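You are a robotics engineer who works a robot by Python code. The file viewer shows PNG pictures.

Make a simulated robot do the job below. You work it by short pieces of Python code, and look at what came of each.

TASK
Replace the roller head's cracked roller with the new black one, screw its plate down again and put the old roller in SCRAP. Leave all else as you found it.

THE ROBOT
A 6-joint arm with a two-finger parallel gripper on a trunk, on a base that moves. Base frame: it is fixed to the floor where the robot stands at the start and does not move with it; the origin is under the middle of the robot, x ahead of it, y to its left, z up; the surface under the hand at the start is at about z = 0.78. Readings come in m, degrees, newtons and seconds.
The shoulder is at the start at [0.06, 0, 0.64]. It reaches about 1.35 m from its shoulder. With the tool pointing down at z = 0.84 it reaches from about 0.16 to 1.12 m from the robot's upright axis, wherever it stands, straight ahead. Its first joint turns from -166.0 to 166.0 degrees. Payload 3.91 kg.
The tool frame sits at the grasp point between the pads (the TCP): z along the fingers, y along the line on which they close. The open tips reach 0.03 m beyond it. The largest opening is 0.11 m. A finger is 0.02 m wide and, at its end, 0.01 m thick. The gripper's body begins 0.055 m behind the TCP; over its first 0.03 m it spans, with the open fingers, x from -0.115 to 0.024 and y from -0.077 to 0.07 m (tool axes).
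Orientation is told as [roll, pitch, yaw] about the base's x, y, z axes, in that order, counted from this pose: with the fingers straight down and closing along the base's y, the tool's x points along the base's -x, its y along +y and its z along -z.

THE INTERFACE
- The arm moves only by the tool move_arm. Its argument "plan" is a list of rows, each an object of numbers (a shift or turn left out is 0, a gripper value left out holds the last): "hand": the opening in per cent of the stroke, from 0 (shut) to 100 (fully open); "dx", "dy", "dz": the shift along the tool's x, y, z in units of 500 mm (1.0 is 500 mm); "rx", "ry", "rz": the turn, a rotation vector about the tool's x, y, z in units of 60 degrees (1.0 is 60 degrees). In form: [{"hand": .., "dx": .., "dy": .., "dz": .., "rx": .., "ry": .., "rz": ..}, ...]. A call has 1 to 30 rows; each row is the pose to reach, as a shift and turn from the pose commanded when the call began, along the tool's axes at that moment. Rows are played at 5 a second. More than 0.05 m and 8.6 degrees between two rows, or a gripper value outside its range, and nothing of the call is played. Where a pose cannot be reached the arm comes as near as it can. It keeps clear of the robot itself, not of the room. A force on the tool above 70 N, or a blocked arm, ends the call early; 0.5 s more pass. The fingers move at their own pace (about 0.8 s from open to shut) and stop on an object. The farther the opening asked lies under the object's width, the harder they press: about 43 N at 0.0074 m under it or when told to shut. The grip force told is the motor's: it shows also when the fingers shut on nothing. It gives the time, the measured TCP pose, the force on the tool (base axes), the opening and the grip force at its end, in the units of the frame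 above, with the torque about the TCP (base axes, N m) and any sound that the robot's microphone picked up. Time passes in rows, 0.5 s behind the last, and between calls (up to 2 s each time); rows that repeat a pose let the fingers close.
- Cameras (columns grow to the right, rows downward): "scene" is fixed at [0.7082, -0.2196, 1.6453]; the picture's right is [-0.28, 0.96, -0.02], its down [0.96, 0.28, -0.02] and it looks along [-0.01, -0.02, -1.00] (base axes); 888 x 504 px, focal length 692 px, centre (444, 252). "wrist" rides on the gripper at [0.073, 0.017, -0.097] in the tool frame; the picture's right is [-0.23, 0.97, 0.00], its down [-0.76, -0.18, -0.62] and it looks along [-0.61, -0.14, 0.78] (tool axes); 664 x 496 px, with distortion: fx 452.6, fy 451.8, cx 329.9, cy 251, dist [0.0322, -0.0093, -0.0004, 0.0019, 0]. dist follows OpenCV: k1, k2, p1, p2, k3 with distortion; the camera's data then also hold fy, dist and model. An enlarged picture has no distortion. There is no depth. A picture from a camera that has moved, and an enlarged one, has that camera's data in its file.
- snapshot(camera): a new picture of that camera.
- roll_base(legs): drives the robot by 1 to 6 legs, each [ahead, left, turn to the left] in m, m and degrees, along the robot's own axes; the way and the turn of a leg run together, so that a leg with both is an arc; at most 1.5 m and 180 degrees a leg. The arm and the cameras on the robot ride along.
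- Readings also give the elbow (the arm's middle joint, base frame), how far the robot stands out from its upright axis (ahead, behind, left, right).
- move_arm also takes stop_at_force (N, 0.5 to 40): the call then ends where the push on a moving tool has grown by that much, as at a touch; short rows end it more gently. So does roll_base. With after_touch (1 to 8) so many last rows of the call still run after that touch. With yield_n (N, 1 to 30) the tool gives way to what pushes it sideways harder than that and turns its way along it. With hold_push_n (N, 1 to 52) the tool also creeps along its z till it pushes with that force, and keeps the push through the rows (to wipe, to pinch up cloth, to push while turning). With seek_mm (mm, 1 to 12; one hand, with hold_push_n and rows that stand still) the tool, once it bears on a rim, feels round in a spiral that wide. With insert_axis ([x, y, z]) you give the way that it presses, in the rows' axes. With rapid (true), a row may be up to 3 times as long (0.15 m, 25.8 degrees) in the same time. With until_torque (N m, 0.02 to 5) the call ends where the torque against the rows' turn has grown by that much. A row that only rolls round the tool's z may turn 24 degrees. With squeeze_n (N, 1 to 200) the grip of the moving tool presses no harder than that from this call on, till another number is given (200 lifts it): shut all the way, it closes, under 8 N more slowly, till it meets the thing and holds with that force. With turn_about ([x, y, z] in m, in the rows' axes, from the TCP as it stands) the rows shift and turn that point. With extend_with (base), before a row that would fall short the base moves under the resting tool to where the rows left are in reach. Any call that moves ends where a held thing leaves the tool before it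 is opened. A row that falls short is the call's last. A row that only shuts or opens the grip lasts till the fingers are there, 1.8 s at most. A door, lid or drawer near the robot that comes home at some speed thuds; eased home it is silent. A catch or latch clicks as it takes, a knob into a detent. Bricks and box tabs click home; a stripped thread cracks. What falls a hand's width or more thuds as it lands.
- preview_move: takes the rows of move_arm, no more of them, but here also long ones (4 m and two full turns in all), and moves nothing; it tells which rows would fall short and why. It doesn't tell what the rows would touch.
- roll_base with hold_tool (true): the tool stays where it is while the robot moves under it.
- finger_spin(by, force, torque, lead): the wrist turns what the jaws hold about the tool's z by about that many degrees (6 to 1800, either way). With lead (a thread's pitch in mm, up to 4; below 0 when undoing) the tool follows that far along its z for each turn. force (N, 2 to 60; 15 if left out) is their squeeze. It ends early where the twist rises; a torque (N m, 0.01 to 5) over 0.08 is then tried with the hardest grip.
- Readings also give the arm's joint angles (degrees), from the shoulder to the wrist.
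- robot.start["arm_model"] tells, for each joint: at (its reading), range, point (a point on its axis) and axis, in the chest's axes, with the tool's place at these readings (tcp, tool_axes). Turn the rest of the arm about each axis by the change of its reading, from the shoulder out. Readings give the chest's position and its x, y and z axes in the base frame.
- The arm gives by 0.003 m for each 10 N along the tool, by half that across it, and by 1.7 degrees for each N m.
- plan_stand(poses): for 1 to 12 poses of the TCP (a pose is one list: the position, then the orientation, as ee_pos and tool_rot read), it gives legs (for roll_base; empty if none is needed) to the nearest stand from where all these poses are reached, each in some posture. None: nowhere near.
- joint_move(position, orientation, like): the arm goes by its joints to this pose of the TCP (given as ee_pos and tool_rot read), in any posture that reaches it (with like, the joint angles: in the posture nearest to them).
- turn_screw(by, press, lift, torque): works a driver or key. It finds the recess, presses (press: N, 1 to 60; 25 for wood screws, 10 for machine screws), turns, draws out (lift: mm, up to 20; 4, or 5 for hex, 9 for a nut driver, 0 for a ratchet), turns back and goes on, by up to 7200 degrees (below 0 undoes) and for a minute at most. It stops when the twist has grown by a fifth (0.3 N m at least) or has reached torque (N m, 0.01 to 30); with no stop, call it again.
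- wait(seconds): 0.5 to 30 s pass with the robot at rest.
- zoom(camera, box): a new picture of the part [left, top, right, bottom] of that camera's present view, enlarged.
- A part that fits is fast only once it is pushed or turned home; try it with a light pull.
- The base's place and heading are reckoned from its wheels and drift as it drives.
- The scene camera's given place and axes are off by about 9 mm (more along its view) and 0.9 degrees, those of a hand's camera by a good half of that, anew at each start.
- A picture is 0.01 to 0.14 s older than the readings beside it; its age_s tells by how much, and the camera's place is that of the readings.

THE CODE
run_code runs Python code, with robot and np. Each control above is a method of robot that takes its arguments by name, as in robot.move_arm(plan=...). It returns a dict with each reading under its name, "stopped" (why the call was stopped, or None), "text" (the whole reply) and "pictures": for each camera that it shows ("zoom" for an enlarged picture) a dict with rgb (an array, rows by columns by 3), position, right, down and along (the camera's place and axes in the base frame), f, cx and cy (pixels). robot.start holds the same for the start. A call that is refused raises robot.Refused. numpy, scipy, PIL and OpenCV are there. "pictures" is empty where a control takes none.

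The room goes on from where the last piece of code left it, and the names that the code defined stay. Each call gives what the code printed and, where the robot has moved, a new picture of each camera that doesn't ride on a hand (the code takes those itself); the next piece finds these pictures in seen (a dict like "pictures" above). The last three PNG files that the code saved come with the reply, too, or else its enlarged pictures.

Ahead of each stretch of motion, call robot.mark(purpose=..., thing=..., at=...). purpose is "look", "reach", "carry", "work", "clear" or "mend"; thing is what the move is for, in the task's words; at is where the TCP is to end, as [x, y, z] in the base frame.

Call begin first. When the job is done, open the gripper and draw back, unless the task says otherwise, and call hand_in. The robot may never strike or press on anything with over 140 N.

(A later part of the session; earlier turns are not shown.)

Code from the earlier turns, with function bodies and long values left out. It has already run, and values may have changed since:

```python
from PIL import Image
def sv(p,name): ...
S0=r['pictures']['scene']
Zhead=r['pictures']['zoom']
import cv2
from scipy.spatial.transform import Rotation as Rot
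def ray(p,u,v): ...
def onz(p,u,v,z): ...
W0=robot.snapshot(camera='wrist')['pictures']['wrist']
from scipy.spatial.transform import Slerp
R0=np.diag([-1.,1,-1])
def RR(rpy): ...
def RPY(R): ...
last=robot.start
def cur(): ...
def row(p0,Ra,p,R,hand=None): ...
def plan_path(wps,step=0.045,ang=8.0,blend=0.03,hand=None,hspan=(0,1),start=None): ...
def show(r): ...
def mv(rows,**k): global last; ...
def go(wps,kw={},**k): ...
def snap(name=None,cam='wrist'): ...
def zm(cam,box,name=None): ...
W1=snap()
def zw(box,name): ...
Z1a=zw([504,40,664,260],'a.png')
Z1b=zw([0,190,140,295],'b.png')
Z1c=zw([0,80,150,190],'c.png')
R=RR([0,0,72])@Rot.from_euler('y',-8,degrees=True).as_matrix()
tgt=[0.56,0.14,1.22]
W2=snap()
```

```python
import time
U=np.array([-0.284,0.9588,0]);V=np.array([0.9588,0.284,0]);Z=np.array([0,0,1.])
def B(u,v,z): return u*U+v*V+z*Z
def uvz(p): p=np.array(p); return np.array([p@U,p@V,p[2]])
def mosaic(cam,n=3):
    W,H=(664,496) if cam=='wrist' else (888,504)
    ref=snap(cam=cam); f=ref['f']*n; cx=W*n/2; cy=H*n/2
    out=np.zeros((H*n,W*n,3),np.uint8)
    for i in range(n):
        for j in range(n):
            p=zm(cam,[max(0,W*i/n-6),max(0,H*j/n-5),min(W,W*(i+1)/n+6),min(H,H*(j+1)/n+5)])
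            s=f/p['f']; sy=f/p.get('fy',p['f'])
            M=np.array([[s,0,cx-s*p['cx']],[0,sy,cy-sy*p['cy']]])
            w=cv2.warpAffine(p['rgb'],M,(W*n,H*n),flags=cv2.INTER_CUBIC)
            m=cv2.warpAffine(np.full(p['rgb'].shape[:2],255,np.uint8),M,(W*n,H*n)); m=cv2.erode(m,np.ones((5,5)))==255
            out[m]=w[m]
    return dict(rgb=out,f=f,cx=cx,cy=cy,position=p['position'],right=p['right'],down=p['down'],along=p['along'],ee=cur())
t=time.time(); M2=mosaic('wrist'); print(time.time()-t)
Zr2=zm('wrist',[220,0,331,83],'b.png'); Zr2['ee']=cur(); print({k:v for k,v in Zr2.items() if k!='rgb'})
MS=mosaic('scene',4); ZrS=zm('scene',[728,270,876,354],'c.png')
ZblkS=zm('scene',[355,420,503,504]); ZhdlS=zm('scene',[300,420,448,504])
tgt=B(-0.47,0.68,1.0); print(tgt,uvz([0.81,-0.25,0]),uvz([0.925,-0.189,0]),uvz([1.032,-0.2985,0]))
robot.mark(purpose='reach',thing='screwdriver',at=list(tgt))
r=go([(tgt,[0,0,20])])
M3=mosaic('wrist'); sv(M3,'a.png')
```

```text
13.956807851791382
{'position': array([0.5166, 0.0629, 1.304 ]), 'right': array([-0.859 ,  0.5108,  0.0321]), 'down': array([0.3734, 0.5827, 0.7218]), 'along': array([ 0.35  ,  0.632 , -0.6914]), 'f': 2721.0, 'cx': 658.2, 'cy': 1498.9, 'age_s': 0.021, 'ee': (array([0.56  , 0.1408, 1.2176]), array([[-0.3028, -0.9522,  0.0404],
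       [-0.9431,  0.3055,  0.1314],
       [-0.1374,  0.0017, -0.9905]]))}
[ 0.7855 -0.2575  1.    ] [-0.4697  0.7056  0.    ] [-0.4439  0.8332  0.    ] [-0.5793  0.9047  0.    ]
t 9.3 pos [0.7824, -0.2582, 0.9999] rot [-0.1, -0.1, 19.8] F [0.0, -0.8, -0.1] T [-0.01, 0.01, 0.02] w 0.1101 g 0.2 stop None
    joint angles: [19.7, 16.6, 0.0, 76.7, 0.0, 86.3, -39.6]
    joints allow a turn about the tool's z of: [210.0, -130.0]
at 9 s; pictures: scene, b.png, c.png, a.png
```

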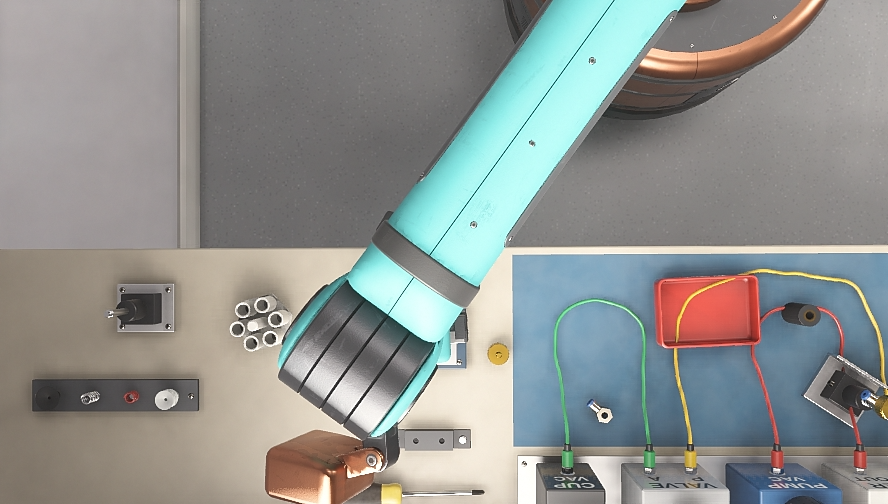

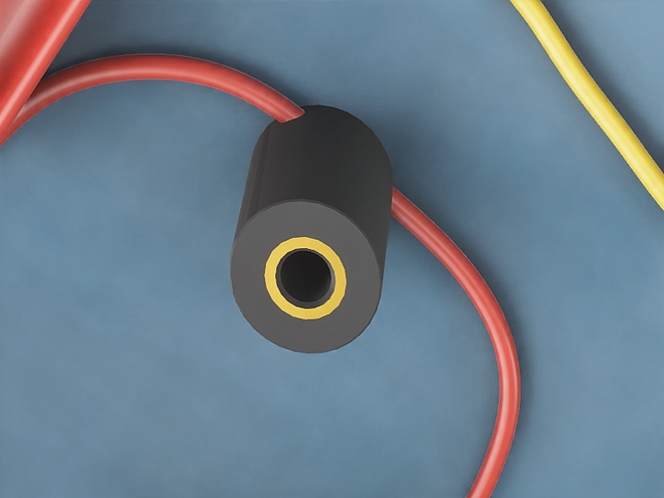

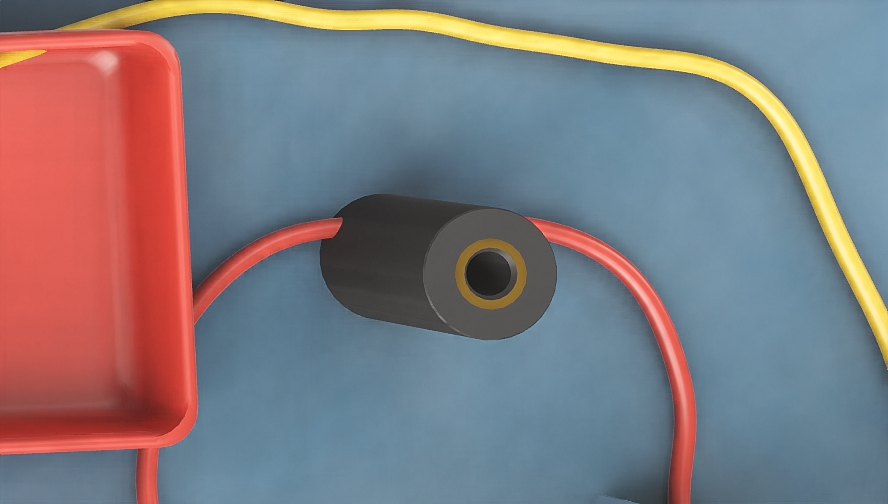

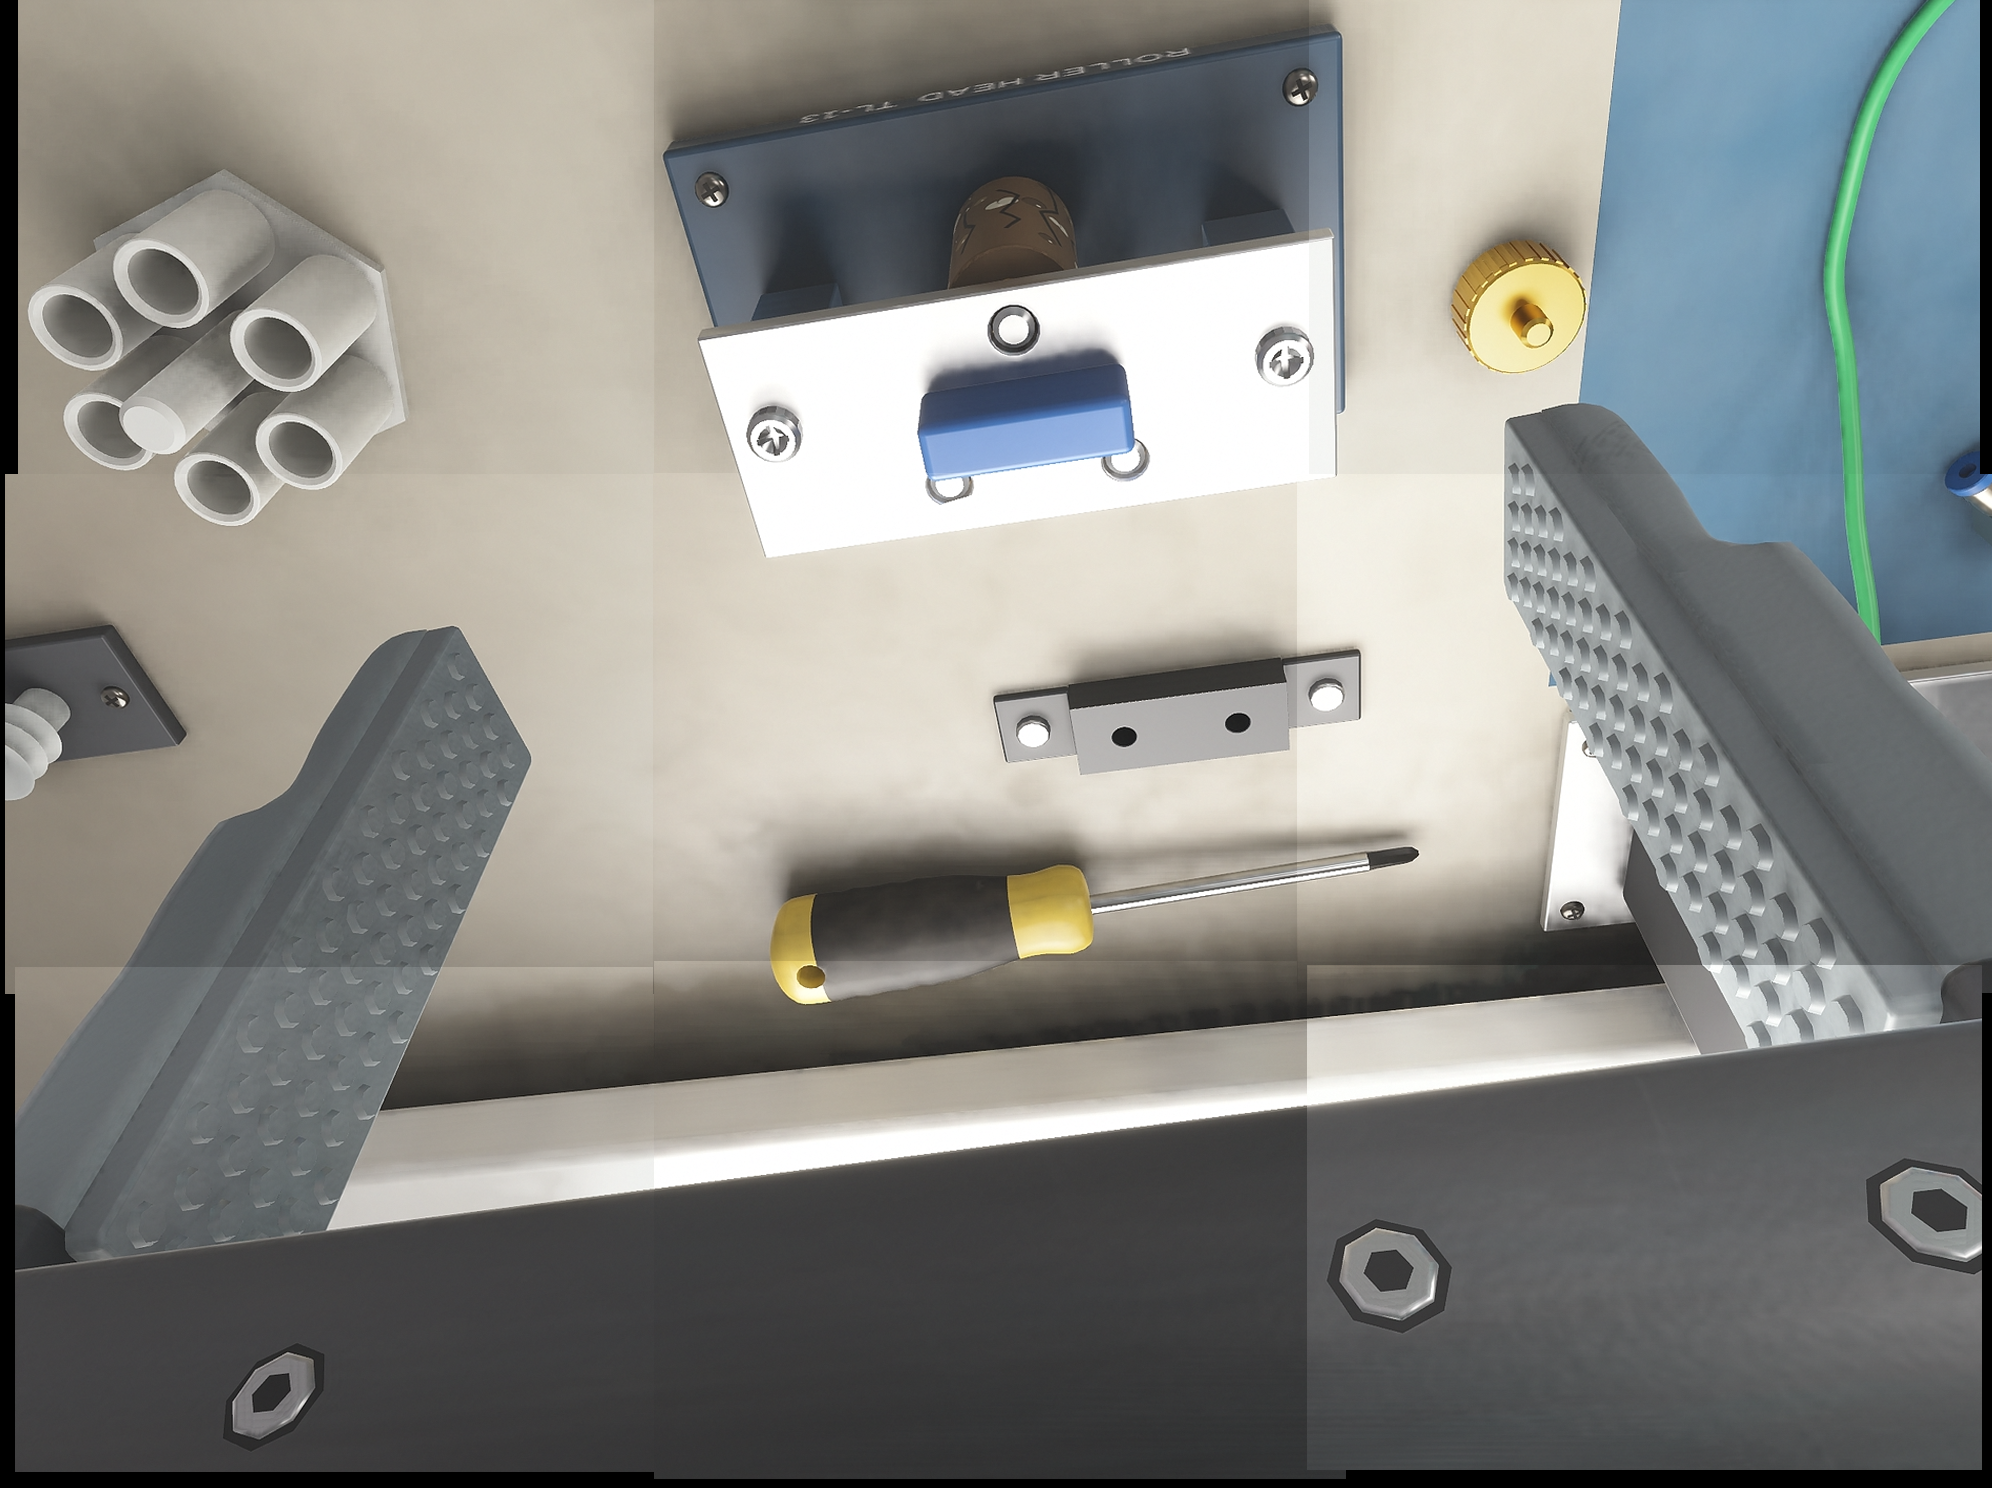

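```python
from scipy.optimize import least_squares
OBS=[]  # (view id, cam type, pic, name, u, v, sigma_rad)
def add(vid,pic,d,flip=False,sig=1.5):
    H,W=pic['rgb'].shape[:2] if 'rgb' in pic else (0,0)
    q={k:v for k,v in pic.items() if k!='rgb'}
    for n,(u,v) in d.items():
        if flip: u,v=W-1-u,H-1-v
        OBS.append((vid,q,n,u,v,sig/pic['f']))
def camR(p):
    R=np.c_[p['right'],p['down'],p['along']]; a,_,b=np.linalg.svd(R); return a@b
def xy(p,u,v):
    o,d=ray(p,u,v); c=np.linalg.solve(np.c_[p['right'],p['down'],p['along']],d); return c[:2]/c[2]
Zb0=dict(position=S0['position'],right=S0['right'],down=S0['down'],along=S0['along'],f=3074.1,cx=639.4,cy=-614.9)
add('S',Zhead,dict(sA=(139,291),sB=(683,289),pF=(412,217),pA=(315,380),pB=(510,379),c1=(89,177),c2=(737,175),c3=(737,438),c4=(90,440),b1=(113,90),b2=(753,87),b3=(756,424)))
add('S',Zb0,dict(hA=(514.5,224),hB=(629.5,224),k1=(465,181),k2=(680,181),k3=(680,267),k4=(465,268),tip=(820,451),dk=(764,452),t1=(424,219),t2=(723,219),hh=(125,476)))
add('S',ZrS,dict(nr=(490.5,274)))
add('S',S0,dict(m1=(512.3,254.8),m2=(513.2,446),ps=(524,463.5),bj=(605,415.5)),sig=0.7)
add(3,M3,dict(sA=(773,438),sB=(1286,360),pF=(1013,330),pA=(949,480),pB=(1125,457),c1=(698,339),c2=(1333,236),c3=(1336,475),c4=(766,557),b1=(710,191),b2=(1300,88),hA=(1124,736),hB=(1237.5,722),k1=(1072,709),k2=(1286,681),k3=(1289,749),k4=(1080,774),tip=(1418,853),dk=(1368,861),t1=(1033,733),t2=(1327,696),hh=(811,976),m2=(1548,686)))
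add(1,Z1b,dict(hB=(200,390),hA=(301,388),k3=(143,359),k4=(331,356),k1=(360,420),k2=(167,424)),flip=True)
add(1,Z1c,dict(sB=(449,193),pB=(534,138),pF=(648,240),b3=(268,177),b2=(351,395),c3=(370,106),c2=(441,272)),flip=True)
add(1,Z1a,dict(nr=(583,341)),flip=True)
add(1,W1,dict(m1=(1108/2,910/2),m2=(1001/2,566/2),m3=(238/2,934/2),m4=(327/2,579/2),ps=(980/2,541/2),bj=(865/2,607/2)),flip=True,sig=0.8)
add(2,Zr2,dict(nr=(306,277)))
add(2,W2,dict(m3=(499/2,845/2),m4=(753/2,606/2)),flip=True,sig=0.8)
add(0,W0,dict(m2=(196,365),bj=(266,308)),sig=1)
CAL={}
def BA(verbose=True,extra=None):
    global CAL,PT
    names=sorted({o[2] for o in OBS}); names=[n for n in names if len({o[0] for o in OBS if o[2]==n})>1]
    vids=sorted({o[0] for o in OBS if o[0]!='S'})
    obs=[(o[0],np.array(o[1]['position']),camR(o[1]),names.index(o[2]),xy(o[1],o[3],o[4]),o[5]) for o in OBS if o[2] in names]
    X0=[]
    for n in names:
        o=[o for o in OBS if o[2]==n][0]; X0.append(onz(o[1],o[3],o[4],0.8))
    nv=len(vids)
    def res(x):
        w=x[:6]; s=x[6:12]; pv=x[12:12+6*nv].reshape(-1,6); X=x[12+6*nv:].reshape(-1,3); out=[]
        D={v:(w+pv[i]) for i,v in enumerate(vids)}; D['S']=s
        DR={k:Rot.from_rotvec(d[3:]).as_matrix() for k,d in D.items()}
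        for vid,p,R,i,m,sg in obs:
            c=DR[vid].T@(R.T@(X[i]-p)-D[vid][:3]); out+=list((c[:2]/c[2]-m)/sg)
        out+=list(w/([.003]*3+[.006]*3))+list(s/([.006,.006,.01]+[.01]*3))+list((pv/([.0004]*3+[.0012]*3)).ravel())
        if extra: out+=list(extra(w,dict(zip(names,X))))
        return np.array(out)
    sol=least_squares(res,np.r_[np.zeros(12+6*nv),np.ravel(X0)],loss='soft_l1',f_scale=2,x_scale=0.001)
    x=sol.x; cov=np.linalg.inv(sol.jac.T@sol.jac); sd=np.sqrt(np.diag(cov))
    CAL=dict(w=x[:6],S=x[6:12],pv=dict(zip(vids,x[12:12+6*nv].reshape(-1,6)))); PT=dict(zip(names,x[12+6*nv:].reshape(-1,3)))
    r=res(x)
    print('w',x[:6],sd[:6]);print('S',x[6:12],sd[6:12]); print('rms',np.sqrt(np.mean(r[:2*len(obs)]**2)))
    for k,o in enumerate(obs):
        if np.abs(r[2*k:2*k+2]).max()>2.5: print('  out',o[0],names[o[3]],r[2*k:2*k+2])
    if verbose:
        for i,n in enumerate(names): print(n,uvz(PT[n]),sd[12+6*nv+3*i:][:3])
        print(CAL['pv'])
def cor(p,kind='w',vid=None):
    d=CAL[kind]+(CAL['pv'][vid] if vid is not None else 0); R=camR(p); q=dict(p)
    q['position']=np.array(p['position'])+R@d[:3]; R2=R@Rot.from_rotvec(d[3:]).as_matrix()
    q['right'],q['down'],q['along']=R2.T; return q
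def proj(p,X):
    c=camR(p).T@(np.array(X)-p['position']); return np.array([p['cx']+p['f']*c[0]/c[2],p['cy']+p['f']*c[1]/c[2]])
BA()
F1=zm('wrist',[90,195,230,300],'a.png'); F2=zm('wrist',[470,120,610,225],'b.png')
F1['ee']=F2['ee']=cur()
H3=zm('wrist',[340,200,451,283],'c.png')
```

```text
w [ 0.0004 -0.0042 -0.003   0.002  -0.003  -0.0086] [0.0015 0.0028 0.0027 0.0032 0.0021 0.0024]
S [ 0.0017  0.0013 -0.0051 -0.0024 -0.0029  0.0038] [0.003  0.0036 0.0038 0.004  0.0032 0.0026]
rms 0.2572490500661948
b1 [-0.5349  0.6772  0.7913] [0.0016 0.0016 0.0046]
b2 [-0.4085  0.677   0.7916] [0.0014 0.0014 0.0038]
b3 [-0.4083  0.7429  0.7922] [0.0015 0.0015 0.0039]
bj [-0.2306  0.8071  0.7959] [0.0015 0.0016 0.0039]
c1 [-0.5315  0.6897  0.8445] [0.0016 0.0016 0.0041]
c2 [-0.4118  0.6892  0.8462] [0.0014 0.0014 0.0037]
c3 [-0.4119  0.7376  0.8462] [0.0015 0.0015 0.0037]
c4 [-0.5314  0.7381  0.8449] [0.0016 0.0016 0.004 ]
dk [-0.3934  0.9043  0.7882] [0.0018 0.0018 0.004 ]
hA [-0.4625  0.84    0.7926] [0.0017 0.0017 0.0039]
hB [-0.4305  0.8398  0.7929] [0.0016 0.0016 0.0039]
hh [-0.5679  0.9034  0.8119] [0.002  0.0018 0.0041]
k1 [-0.4761  0.8278  0.7929] [0.0017 0.0017 0.0039]
k2 [-0.4165  0.828   0.7923] [0.0016 0.0016 0.0038]
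k3 [-0.4166  0.8517  0.793 ] [0.0016 0.0017 0.0039]
k4 [-0.4766  0.8521  0.7924] [0.0017 0.0017 0.0039]
m1 [-0.3417  0.6099  0.7813] [0.0015 0.0015 0.0043]
m2 [-0.342   0.8489  0.7823] [0.0015 0.0016 0.0038]
m3 [0.1657 0.6144 0.7609] [0.0023 0.0106 0.0229]
m4 [0.166  0.8609 0.7622] [0.0171 0.0207 0.0346]
nr [0.0055 0.6839 0.8233] [0.0015 0.0018 0.0043]
pA [-0.4899  0.7273  0.8433] [0.0016 0.0015 0.004 ]
pB [-0.4536  0.7269  0.8457] [0.0015 0.0015 0.0038]
pF [-0.4717  0.6973  0.845 ] [0.0015 0.0015 0.0038]
ps [-0.3291  0.8687  0.7867] [0.002  0.0018 0.0046]
sA [-0.5218  0.7103  0.8481] [0.0016 0.0016 0.004 ]
sB [-0.4215  0.71    0.8489] [0.0014 0.0015 0.0037]
t1 [-0.4885  0.8404  0.7854] [0.0018 0.0017 0.0041]
t2 [-0.4045  0.8402  0.7857] [0.0017 0.0017 0.004 ]
tip [-0.3778  0.9044  0.787 ] [0.0018 0.0018 0.004 ]
{0: array([ 0.0001, -0.    ,  0.    ,  0.    ,  0.0002, -0.    ]), 1: array([-0.    ,  0.0001, -0.    , -0.0006, -0.0005, -0.0001]), 2: array([-0.    , -0.    , -0.    ,  0.0002, -0.0002,  0.0001]), 3: array([ 0.    , -0.0001,  0.    ,  0.0004,  0.0003, -0.0002])}
at 9 s; pictures: a.png, b.png, c.png
```

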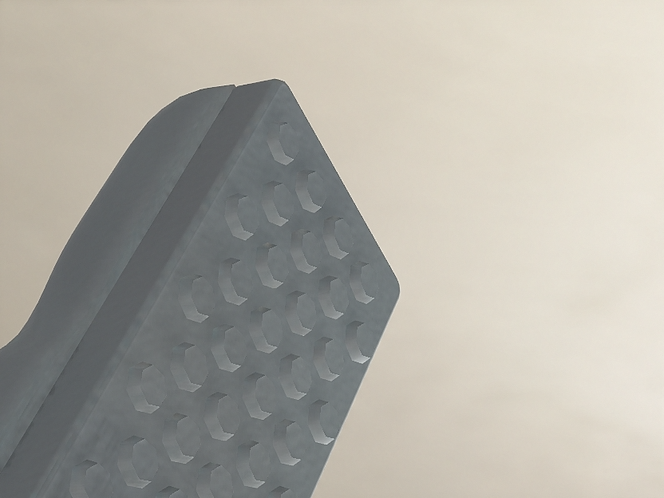

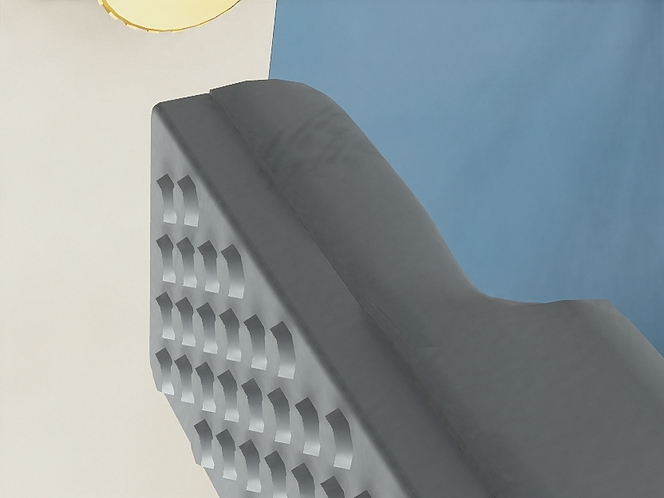

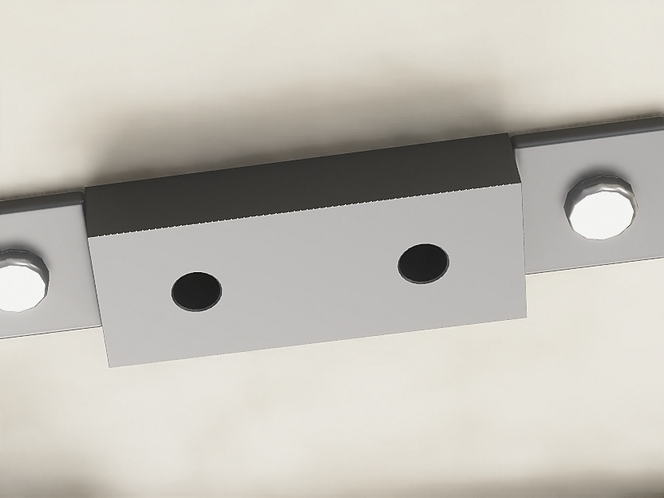

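```python
def crop(p,box,s,name,gamma=1):
    a=p['rgb'][int(box[1]):int(box[3]),int(box[0]):int(box[2])].astype(float)
    a=np.clip(255*(a/255)**gamma,0,255).astype('uint8')
    Image.fromarray(a).resize((int(a.shape[1]*s),int(a.shape[0]*s)),Image.BICUBIC).save(name)
c=proj(cor(ZblkS,'S'),PT['hA']); print(c)
crop(ZblkS,[c[0]-40,c[1]-40,c[0]+200,c[1]+40],5,'a.png',0.6)
p3,R3=M3['ee']
def tool_ray(p,u,v,ee=None):
    ee=ee or p['ee']; o,d=ray(cor(p),u,v); return ee[1].T@(o-ee[0]),ee[1].T@d
def tool_on(p,u,v,ax,val,ee=None):
    o,d=tool_ray(p,u,v,ee); return o+d*(val-o[ax])/d[ax]
for p,uv,y in [(F1,(284,77),-.055),(F1,(403,289),-.055),(F2,(151,101),.055),(F2,(150,374),.055),(M3,(100,1255),-.055),(M3,(327,1229),-.055),(M3,(1890,1025),.055),(M3,(1745,1045),.055)]:
    print(tool_on(p,*uv,1,y))
# sill: lines along u
def sill(pa,a,pb,b):
    o1,d1=map(uvz,ray(cor(pa),*a)); o2,d2=map(uvz,ray(cor(pb),*b))
    t=np.linalg.solve(np.c_[d1[1:],-d2[1:]],(o2-o1)[1:]); return o1+t[0]*d1,o2+t[1]*d2, np.degrees(np.arctan2(d1[1],-d1[2])),np.degrees(np.arctan2(d2[1],-d2[2]))
print(sill(M3,(900,1059),Z1b,(663-500,497-77)))
for v in (0.94,0.95,0.96,0.97,0.98):
    out=[]
    for px in [(900,1059),(900,1125)]:
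        o,d=map(uvz,ray(cor(M3),*px)); out.append(o+d*(v-o[1])/d[1])
    print(out)
Image.fromarray(M2['rgb']).rotate(180).crop((900,250,1992,900)).save('b.png')
T3=zm('wrist',[400,250,511,333],'c.png')
```

```text
[365.5174 126.1313]
[ 0.0126 -0.055   0.0216]
[-0.0057 -0.055   0.0216]
[0.0043 0.055  0.0373]
[-0.0173  0.055   0.0372]
[ 0.0123 -0.055  -0.0496]
[-0.0056 -0.055  -0.0369]
[ 0.0027  0.055  -0.0428]
[-0.018  0.055 -0.028]
(array([-0.5516,  0.9558,  0.805 ]), array([-0.5686,  0.9558,  0.805 ]), np.float64(50.753383666759674), np.float64(41.36210902387078))
[array([-0.5473,  0.94  ,  0.818 ]), array([-0.5457,  0.94  ,  0.8433])]
[array([-0.55  ,  0.95  ,  0.8098]), array([-0.5483,  0.95  ,  0.8359])]
[array([-0.5527,  0.96  ,  0.8016]), array([-0.5509,  0.96  ,  0.8285])]
[array([-0.5554,  0.97  ,  0.7935]), array([-0.5535,  0.97  ,  0.821 ])]
[array([-0.558 ,  0.98  ,  0.7853]), array([-0.5562,  0.98  ,  0.8136])]
at 9 s; pictures: a.png, b.png, c.png
```

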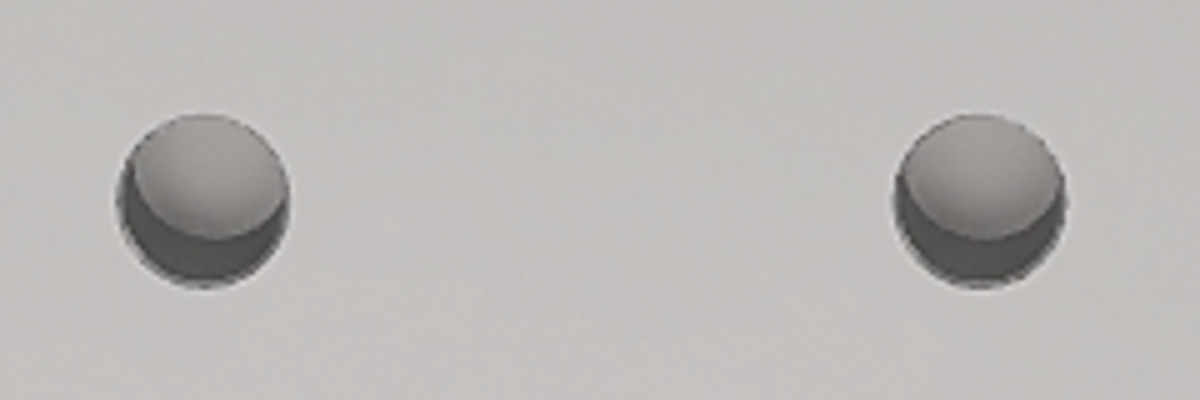

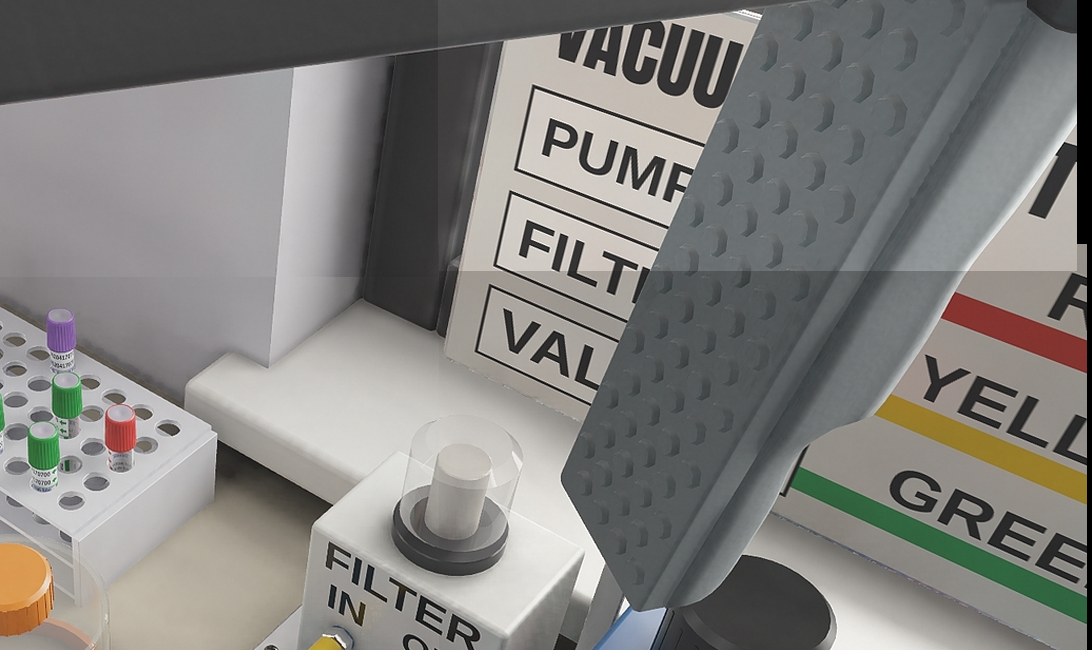

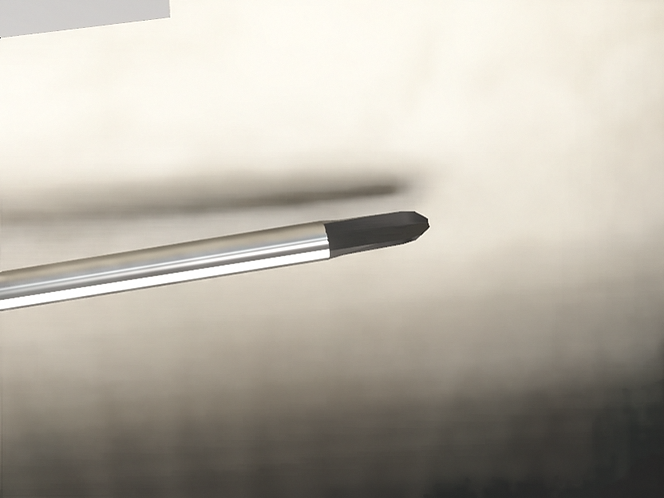

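```python
FING=[(F1,(284,77),1,-1),(F1,(403,289),-1,-1),(F2,(151,101),1,1),(F2,(150,374),-1,1)]
ee=F1['ee']; Pc_t=ee[1].T@(F1['position']-ee[0]); Rc_t=ee[1].T@camR(F1); print(Pc_t,Rc_t.T)
FM=[(xy(p,*uv),sx,sy) for p,uv,sx,sy in FING]
def extra(w,X):
    o=Pc_t+Rc_t@w[:3]; R=Rc_t@Rot.from_rotvec(w[3:]).as_matrix()
    Q=[]
    for m,sx,sy in FM:
        d=R@np.r_[m,1]; Q.append((d,sx,sy))
    # best symmetric rectangle (a,b,zt)
    A=[];b=[]
    for d,sx,sy in Q:
        d=d/np.linalg.norm(d); Pm=np.eye(3)-np.outer(d,d); A.append(Pm@np.diag([sx,sy,1])/0.00015); b.append(Pm@o/0.00015)
    A.append(np.diag([1/.0004,1/.0003,1/.0005])); b.append(np.array([.01/.0004,.0552/.0003,.03/.0005]))
    A=np.vstack(A);b=np.concatenate(b); s=np.linalg.lstsq(A,b,rcond=None)[0]; extra.s=s
    out=list(A@s-b)
    lev=[('c1','c2'),('c2','c3'),('c3','c4'),('b1','b2'),('b2','b3'),('m1','m2'),('m2','m3'),('m3','m4'),('sA','sB'),('hA','hB'),('pA','pB'),('pB','pF')]
    return out+[(X[a][2]-X[b][2])/0.0002 for a,b in lev]
BA(extra=extra); print(extra.s)
for uv in [(1590,405),(1640,430),(1715,540),(1790,545),(1900,660),(1990,810)]: print('fingerR',tool_on(M3,*uv,0,0.009))
for uv in [(400,635),(280,795),(220,825),(120,1000),(20,1190)]: print('fingerL',tool_on(M3,*uv,0,0.009))
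print(sill(M3,(900,1059),Z1b,(663-500,497-77)))
AM=robot.start['arm_model']
def FK(q,allp=False):
    T=np.eye(4); pts=[]
    for i in range(7):
        ax=np.array(AM['axis'][i],float); pt=np.array(AM['point'][i]); pts.append((T@np.r_[pt,1])[:3])
        if np.linalg.norm(ax)<.5: continue
        R=Rot.from_rotvec(ax/np.linalg.norm(ax)*np.radians(q[i]-AM['at'][i])).as_matrix(); M=np.eye(4); M[:3,:3]=R; M[:3,3]=pt-R@pt; T=T@M
    C=np.array(last['chest axes']).T; c=np.array(last['chest position'])
    p=c+C@(T@np.r_[AM['tcp'],1])[:3]; R=C@T[:3,:3]@np.array(AM['tool_axes']).T
    return (p,R,[c+C@x for x in pts]) if allp else (p,R)
def IK(p,R,q0):
    def f(q):
        a,b=FK(q); return np.r_[(a-p)*100,Rot.from_matrix(b@R.T).as_rotvec()*20,(q-q0)*1e-5,q[2]]
    s=least_squares(f,np.array(q0,float)); return s.x,np.abs(s.fun[:6]).max()
def RA(ax,deg): return Rot.from_rotvec(np.array(ax,float)/np.linalg.norm(ax)*np.radians(deg)).as_matrix()
Rg=RR([0,-29,106.5]); print(Rg[:,2]@U)
q,e=IK(B(-0.55,0.905,0.815),Rg,np.array(last['joint angles'])); print('grasp',q.round(0),e)
for az in [-73.5,-90,-105,-120,-130,-100,-70,-50,-35,-25,-20]:
    R=RR([0,57,az+180]); p=PT['sA']+Z*0.16-R[:,2]*0.018
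    q,e=IK(p,R,q); print(az,q.round(0),round(e,3),uvz(FK(q,True)[2][5]))
```

```text
[ 0.071   0.0161 -0.0964] [[-0.2268  0.9739  0.0003]
 [-0.7623 -0.1773 -0.6225]
 [-0.6062 -0.1414  0.7826]]
w [ 0.0036 -0.0068 -0.0009  0.0007 -0.0036 -0.0107] [0.0003 0.0005 0.0008 0.0023 0.002  0.0012]
S [ 0.0047 -0.0009 -0.0007 -0.0054 -0.0033  0.0031] [0.0025 0.0028 0.002  0.0035 0.0031 0.002 ]
rms 0.3282223673598469
b1 [-0.532   0.6775  0.7892] [0.0008 0.0008 0.0014]
b2 [-0.4059  0.6772  0.7892] [0.0008 0.0006 0.0014]
b3 [-0.4057  0.7431  0.7892] [0.0009 0.0007 0.0014]
bj [-0.2279  0.8073  0.793 ] [0.0012 0.0008 0.0018]
c1 [-0.5283  0.6895  0.8434] [0.0008 0.0007 0.0013]
c2 [-0.4091  0.6893  0.8434] [0.0007 0.0006 0.0013]
c3 [-0.4092  0.7376  0.8434] [0.0008 0.0006 0.0013]
c4 [-0.5283  0.7379  0.8434] [0.0009 0.0007 0.0013]
dk [-0.3905  0.9042  0.7857] [0.0013 0.0009 0.0019]
hA [-0.4596  0.8399  0.7903] [0.0011 0.0008 0.0015]
hB [-0.4277  0.8398  0.7903] [0.0011 0.0008 0.0015]
hh [-0.5647  0.9033  0.81  ] [0.0015 0.001  0.0019]
k1 [-0.4732  0.8279  0.7906] [0.0011 0.0008 0.0017]
k2 [-0.4137  0.8281  0.7897] [0.001  0.0008 0.0016]
k3 [-0.4138  0.8517  0.7904] [0.0011 0.0008 0.0016]
k4 [-0.4737  0.8521  0.7901] [0.0012 0.0008 0.0017]
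m1 [-0.3391  0.6099  0.7792] [0.001  0.0009 0.0015]
m2 [-0.3392  0.8492  0.7792] [0.001  0.0009 0.0015]
m3 [0.1587 0.6088 0.7792] [0.0012 0.0012 0.0015]
m4 [0.1599 0.847  0.7792] [0.0016 0.0015 0.0015]
nr [0.0085 0.6838 0.8181] [0.0011 0.001  0.0026]
pA [-0.4868  0.7269  0.8427] [0.0008 0.0006 0.0014]
pB [-0.4509  0.727   0.8427] [0.0008 0.0006 0.0014]
pF [-0.4688  0.6973  0.8427] [0.0008 0.0006 0.0014]
ps [-0.3264  0.8687  0.7839] [0.0016 0.0011 0.003 ]
sA [-0.5188  0.7103  0.8462] [0.0008 0.0007 0.0013]
sB [-0.4188  0.7101  0.8463] [0.0008 0.0006 0.0013]
t1 [-0.4856  0.8403  0.7832] [0.0013 0.0008 0.002 ]
t2 [-0.4017  0.8402  0.7831] [0.0012 0.0009 0.0019]
tip [-0.375   0.9043  0.7844] [0.0013 0.0009 0.0019]
{0: array([-0.0001, -0.0002,  0.    ,  0.0006, -0.0003,  0.0002]), 1: array([-0.    , -0.    ,  0.    , -0.    , -0.0004,  0.0001]), 2: array([-0.    ,  0.0001,  0.    , -0.0006,  0.    , -0.    ]), 3: array([-0.    ,  0.0001, -0.    , -0.0001,  0.0003, -0.0004])}
[0.0098 0.0551 0.03  ]
fingerR [0.009  0.0633 0.0307]
fingerR [0.009  0.0657 0.0242]
fingerR [0.009  0.0647 0.0044]
fingerR [0.009  0.0693 0.0019]
fingerR [ 0.009   0.0698 -0.0142]
fingerR [ 0.009   0.0676 -0.0295]
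fingerL [ 0.009  -0.0629  0.0314]
fingerL [ 0.009  -0.0651  0.0048]
fingerL [ 0.009  -0.0699  0.0017]
fingerL [ 0.009  -0.0679 -0.0201]
fingerL [ 0.009  -0.0655 -0.038 ]
(array([-0.5496,  0.9606,  0.7985]), array([-0.57  ,  0.9606,  0.7985]), np.float64(50.83251776891677), np.float64(41.51386903628322))
0.4847983337268929
grasp [  20.   54.    0.   35.   24.  107. -123.] 3.1251023761056996e-08
-73.5 [  9.  13.  -0.  90. -59.  62. -93.] 0.0 [-0.3318  0.7103  1.1277]
-90 [  8.  18.   0.  83. -58.  77. -85.] 0.0 [-0.3395  0.7634  1.1277]
-105 [  8.  23.  -0.  76. -56.  91. -79.] 0.0 [-0.3594  0.808   1.1277]
-120 [  9.  28.   0.  68. -54. 104. -73.] 0.0 [-0.3901  0.846   1.1277]
-130 [ 10.  32.  -0.  62. -52. 113. -69.] 0.0 [-0.4156  0.8663  1.1277]
-100 [  8.  22.   0.  78. -57.  87. -81.] 0.0 [-0.3514  0.7938  1.1277]
-70 [ 10.  12.  -0.  91. -59.  58. -95.] 0.0 [-0.3321  0.6989  1.1277]
-50 [  13.    8.   -0.   97.  -55.   38. -110.] 0.0 [-0.3472  0.6357  1.1277]
-35 [  17.    5.   -0.  100.  -39.   24. -133.] 0.0 [-0.3724  0.5939  1.1277]
-25 [  20.    5.   -0.  100.  -14.   18. -164.] 0.0 [-0.3948  0.5702  1.1277]
-20 [  21.    5.    0.  100.    3.   18. -184.] 0.0 [-0.4075  0.56    1.1277]
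at 9 s; pictures: none, as the robot has not moved
```

```python
for i in range(3):
    r=robot.snapshot(camera='wrist'); print({k:v for k,v in r.items() if k not in('pictures',)}); print(r['pictures']['wrist']['position'])
print(M3['position'],F1['position'],T3['position'])
r=robot.wait(seconds=0.5); print(r['text'])
p=snap(); print(p['position'], RR(r['tool_rot']).T@(p['position']-np.array(r['ee_pos'])))
print(FK(r['joint angles'])[0])
```

```text
{'stopped': None, 'text': 'taken', 'taken': ''}
[ 0.7099 -0.267   1.0961]
{'stopped': None, 'text': 'taken', 'taken': ''}
[ 0.7099 -0.267   1.0961]
{'stopped': None, 'text': 'taken', 'taken': ''}
[ 0.7099 -0.267   1.0961]
[ 0.7099 -0.267   1.0961] [ 0.7099 -0.267   1.0961] [ 0.7099 -0.267   1.0961]
clock: 9.8
ee_pos: [0.7824, -0.2581, 0.9999]
tool_rot: [0.0, -0.1, 19.8]
wrist_force: [-0.2, -0.2, 0.3]
mean force: [0.21, 0.05, 0.17]
wrist_torque: [-0.03, -0.03, 0.02]
gripper_width: 0.1101
grasp_force: 0.1
joint angles: [19.7, 16.6, 0.0, 76.7, 0.0, 86.3, -39.6]
elbow: [0.26, -0.0701, 1.1954]
robot x, y, heading: [-0.0009, -0.0014, 0.2]
stands out: [0.925, 0.305, 0.305, 0.328]
chest position: [0.0624, -0.0004, 0.6391]
chest axes: [[1.0, 0.0, -0.0042], [0.0, 1.0, 0.0012], [0.0042, -0.0012, 1.0]]
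[ 0.7099 -0.267   1.0961] [ 0.0711  0.0162 -0.0963]
[ 0.7801 -0.2585  1.0034]
at 10 s; pictures: scene
```

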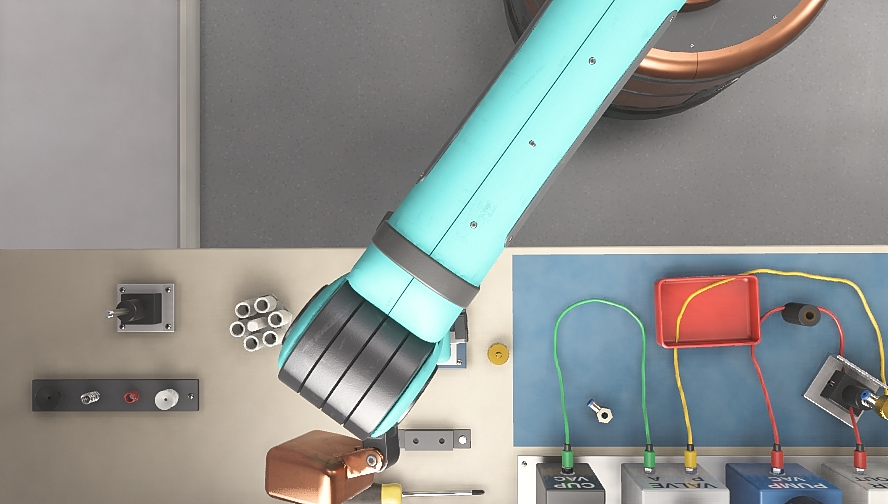

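```python
reads=[([0.6744,0.0995,0.9555],[-0.1,0,0.1]),([0.5571,0.082,1.2519],[0.1,-0.1,27.8]),([0.56,0.1408,1.2176],[0.1,-7.9,72.2]),([0.7824,-0.2582,0.9999],[-0.1,-0.1,19.8])]
tg=[(np.array([0.56,0.08,1.25]),RR([0,0,28])),(np.array([0.56,0.14,1.22]),RR([0,0,72])@Rot.from_euler('y',-8,degrees=True).as_matrix()),(B(-0.47,0.68,1.0),RR([0,0,20]))]
pics=[W0,W1,W2,M3]
cp,cR=np.array(reads[0][0]),RR(reads[0][1])
for i,(p,o) in enumerate(reads):
    p=np.array(p);R=RR(o); c=pics[i]
    print(i,'mount',R.T@(c['position']-p),Rot.from_matrix((R.T@camR(c))@Rc_t.T).as_rotvec(degrees=True))
    Rcam=camR(c)@Rc_t.T
    print('   read',p,o,'cam',c['position']-Rcam@[0.073,0.017,-0.097],RPY(Rcam),'cmd',cp,RPY(cR))
    if i<3:
        cp,cR=cp+cR@(R.T@(tg[i][0]-p)),cR@(R.T@tg[i][1])
print(robot.start['pictures'].keys())
print(robot.preview_move(plan=[dict(dx=0.0)])['text'])
```

```text
0 mount [ 0.0729  0.0174 -0.0959] [-0.051  -0.0568  0.2536]
   read [0.6744 0.0995 0.9555] [-0.1, 0, 0.1] cam [0.6746 0.0996 0.9545] [-0.0489 -0.0571 -0.1535] cmd [0.6744 0.0995 0.9555] [-0.1  0.   0.1]
1 mount [ 0.0727  0.0164 -0.0965] [ 0.0306  0.0026 -0.0346]
   read [0.5571 0.082  1.2519] [0.1, -0.1, 27.8] cam [0.5577 0.0816 1.2514] [ 0.0694 -0.0975 27.8346] cmd [0.56 0.08 1.25] [ 0.  0. 28.]
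2 mount [ 0.0747  0.0177 -0.0976] [ 0.0362 -0.0526 -0.0452]
   read [0.56   0.1408 1.2176] [0.1, -7.9, 72.2] cam [0.5588 0.1394 1.218 ] [ 0.0575 -7.9527 72.2455] cmd [0.5627 0.1379 1.218 ] [-0.002  -7.8586 72.2002]
3 mount [ 0.071   0.0161 -0.0964] [0. 0. 0.]
   read [ 0.7824 -0.2582  0.9999] [-0.1, -0.1, 19.8] cam [ 0.7846 -0.2584  0.9993] [-0.1 -0.1 19.8] cmd [ 0.7884 -0.2607  1.0012] [-0.0946 -0.0545 19.9863]
dict_keys(['scene', 'wrist'])
every row is in reach
at 10 s; pictures: scene
```

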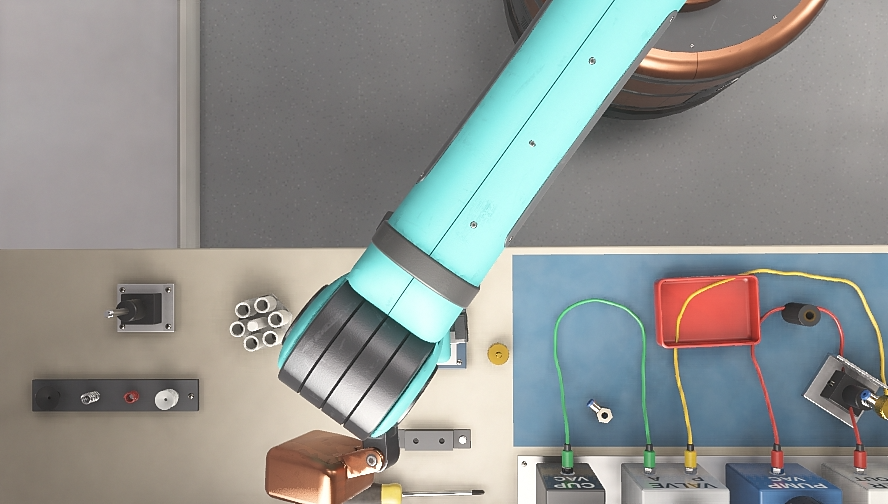

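```python
Pc_t=np.array([0.0729,0.017,-0.0968])
def eeof(p):
    R=camR(p)@Rc_t.T; return np.array(p['position'])-R@Pc_t,R
def cur(): return eeof(snap())
def tool_ray(p,u,v,ee=None):
    ee=eeof(p); o,d=ray(cor(p),u,v); return ee[1].T@(o-ee[0]),ee[1].T@d
BA(extra=extra,verbose=False)
for n in ['m2','sA','sB','tip','hA','hh','nr']: print(n,uvz(PT[n]))
def plane(p,a,b):
    o,d1=ray(p,*a); _,d2=ray(p,*b); n=np.cross(d1,d2); n/=np.linalg.norm(n); return n,n@o
n1,c1=plane(cor(Zb0,'S'),(455,460),(764,452)); n2,c2=plane(cor(M3,vid=3),(1092,903),(1368,861))
ax=np.cross(n1,n2); ax/=np.linalg.norm(ax); ax*=np.sign(ax@U); print(uvz(ax))
im=M3['rgb'].copy(); im2=ZhdlS['rgb'].copy()
for s in np.arange(0,0.211,0.01):
    X=PT['tip']-ax*s
    cv2.circle(im,tuple(int(round(a)) for a in proj(cor(M3,vid=3),X)),3,(255,0,0) if round(s*100)%5 else (0,255,0),-1)
    cv2.circle(im2,tuple(int(round(a)) for a in proj(cor(ZhdlS,'S'),X)),3,(255,0,0) if round(s*100)%5 else (0,255,0),-1)
crop(dict(rgb=im),[740,800,1460,1060],2,'a.png'); sv(dict(rgb=im2),'b.png')
G=PT['tip']-ax*0.162; print('grip',uvz(G))
yawd=np.degrees(np.arctan2(ax[1],ax[0])); Rg=RR([0,-29,yawd]); print(yawd)
tgt=G-Rg[:,2]*0.016-Rg[:,2]*0.03+Z*0.06-V*0.005
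print(robot.preview_move(plan=plan_path([(tgt,Rg)]))['text'])
robot.mark(purpose='reach',thing='screwdriver',at=list(tgt))
r=go([(tgt,Rg)],hand=45)
M4=mosaic('wrist'); sv(M4,'c.png')
```

```text
w [ 0.0032 -0.0051  0.0003  0.003  -0.0037 -0.0112] [0.0003 0.0005 0.0008 0.0023 0.0019 0.0012]
S [ 0.0039  0.0019 -0.0012 -0.0035 -0.0032  0.0027] [0.0025 0.0028 0.002  0.0035 0.0031 0.002 ]
rms 0.3305093160768052
m2 [-0.3398  0.8503  0.7788]
sA [-0.5195  0.7117  0.8459]
sB [-0.4194  0.7114  0.8459]
tip [-0.3755  0.9058  0.7835]
hA [-0.4603  0.8413  0.7896]
hh [-0.5654  0.9048  0.8091]
nr [0.0084 0.685  0.8174]
[ 0.9989 -0.0148 -0.045 ]
grip [-0.5373  0.9082  0.7908]
107.34873806092399
would fall short: row 13, 14 (row 13: joint 5 at its end (1 is at the shoulder); short by 0.007 m and 2.0 degrees; no clear posture reaches the last pose from here; it does with the base 0.1 m ahead and 0.0 to the left; it does with the tool turned by [8.0, -25.0, -15.0] degrees about the base axes; with extend_with the robot looks for a place from which the rows are in reach)
t 14.0 pos [1.0144, -0.28, 0.8979] rot [1.1, -27.9, 102.4] F [-0.4, -0.9, -0.6] T [-0.03, -0.02, -0.01] w 0.0511 g 0.1 stop None
    joint angles: [20.9, 54.2, 0.0, 26.0, 24.7, 114.3, -116.2]
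    out of reach, approached as far as the arm can: row 13 (row 13: joint 5 at its end (1 is at the shoulder); short by 0.007 m and 2.0 degrees)
    joints allow a turn about the tool's z of: [250.0, -20.0]
at 14 s; pictures: scene, a.png, b.png, c.png
```

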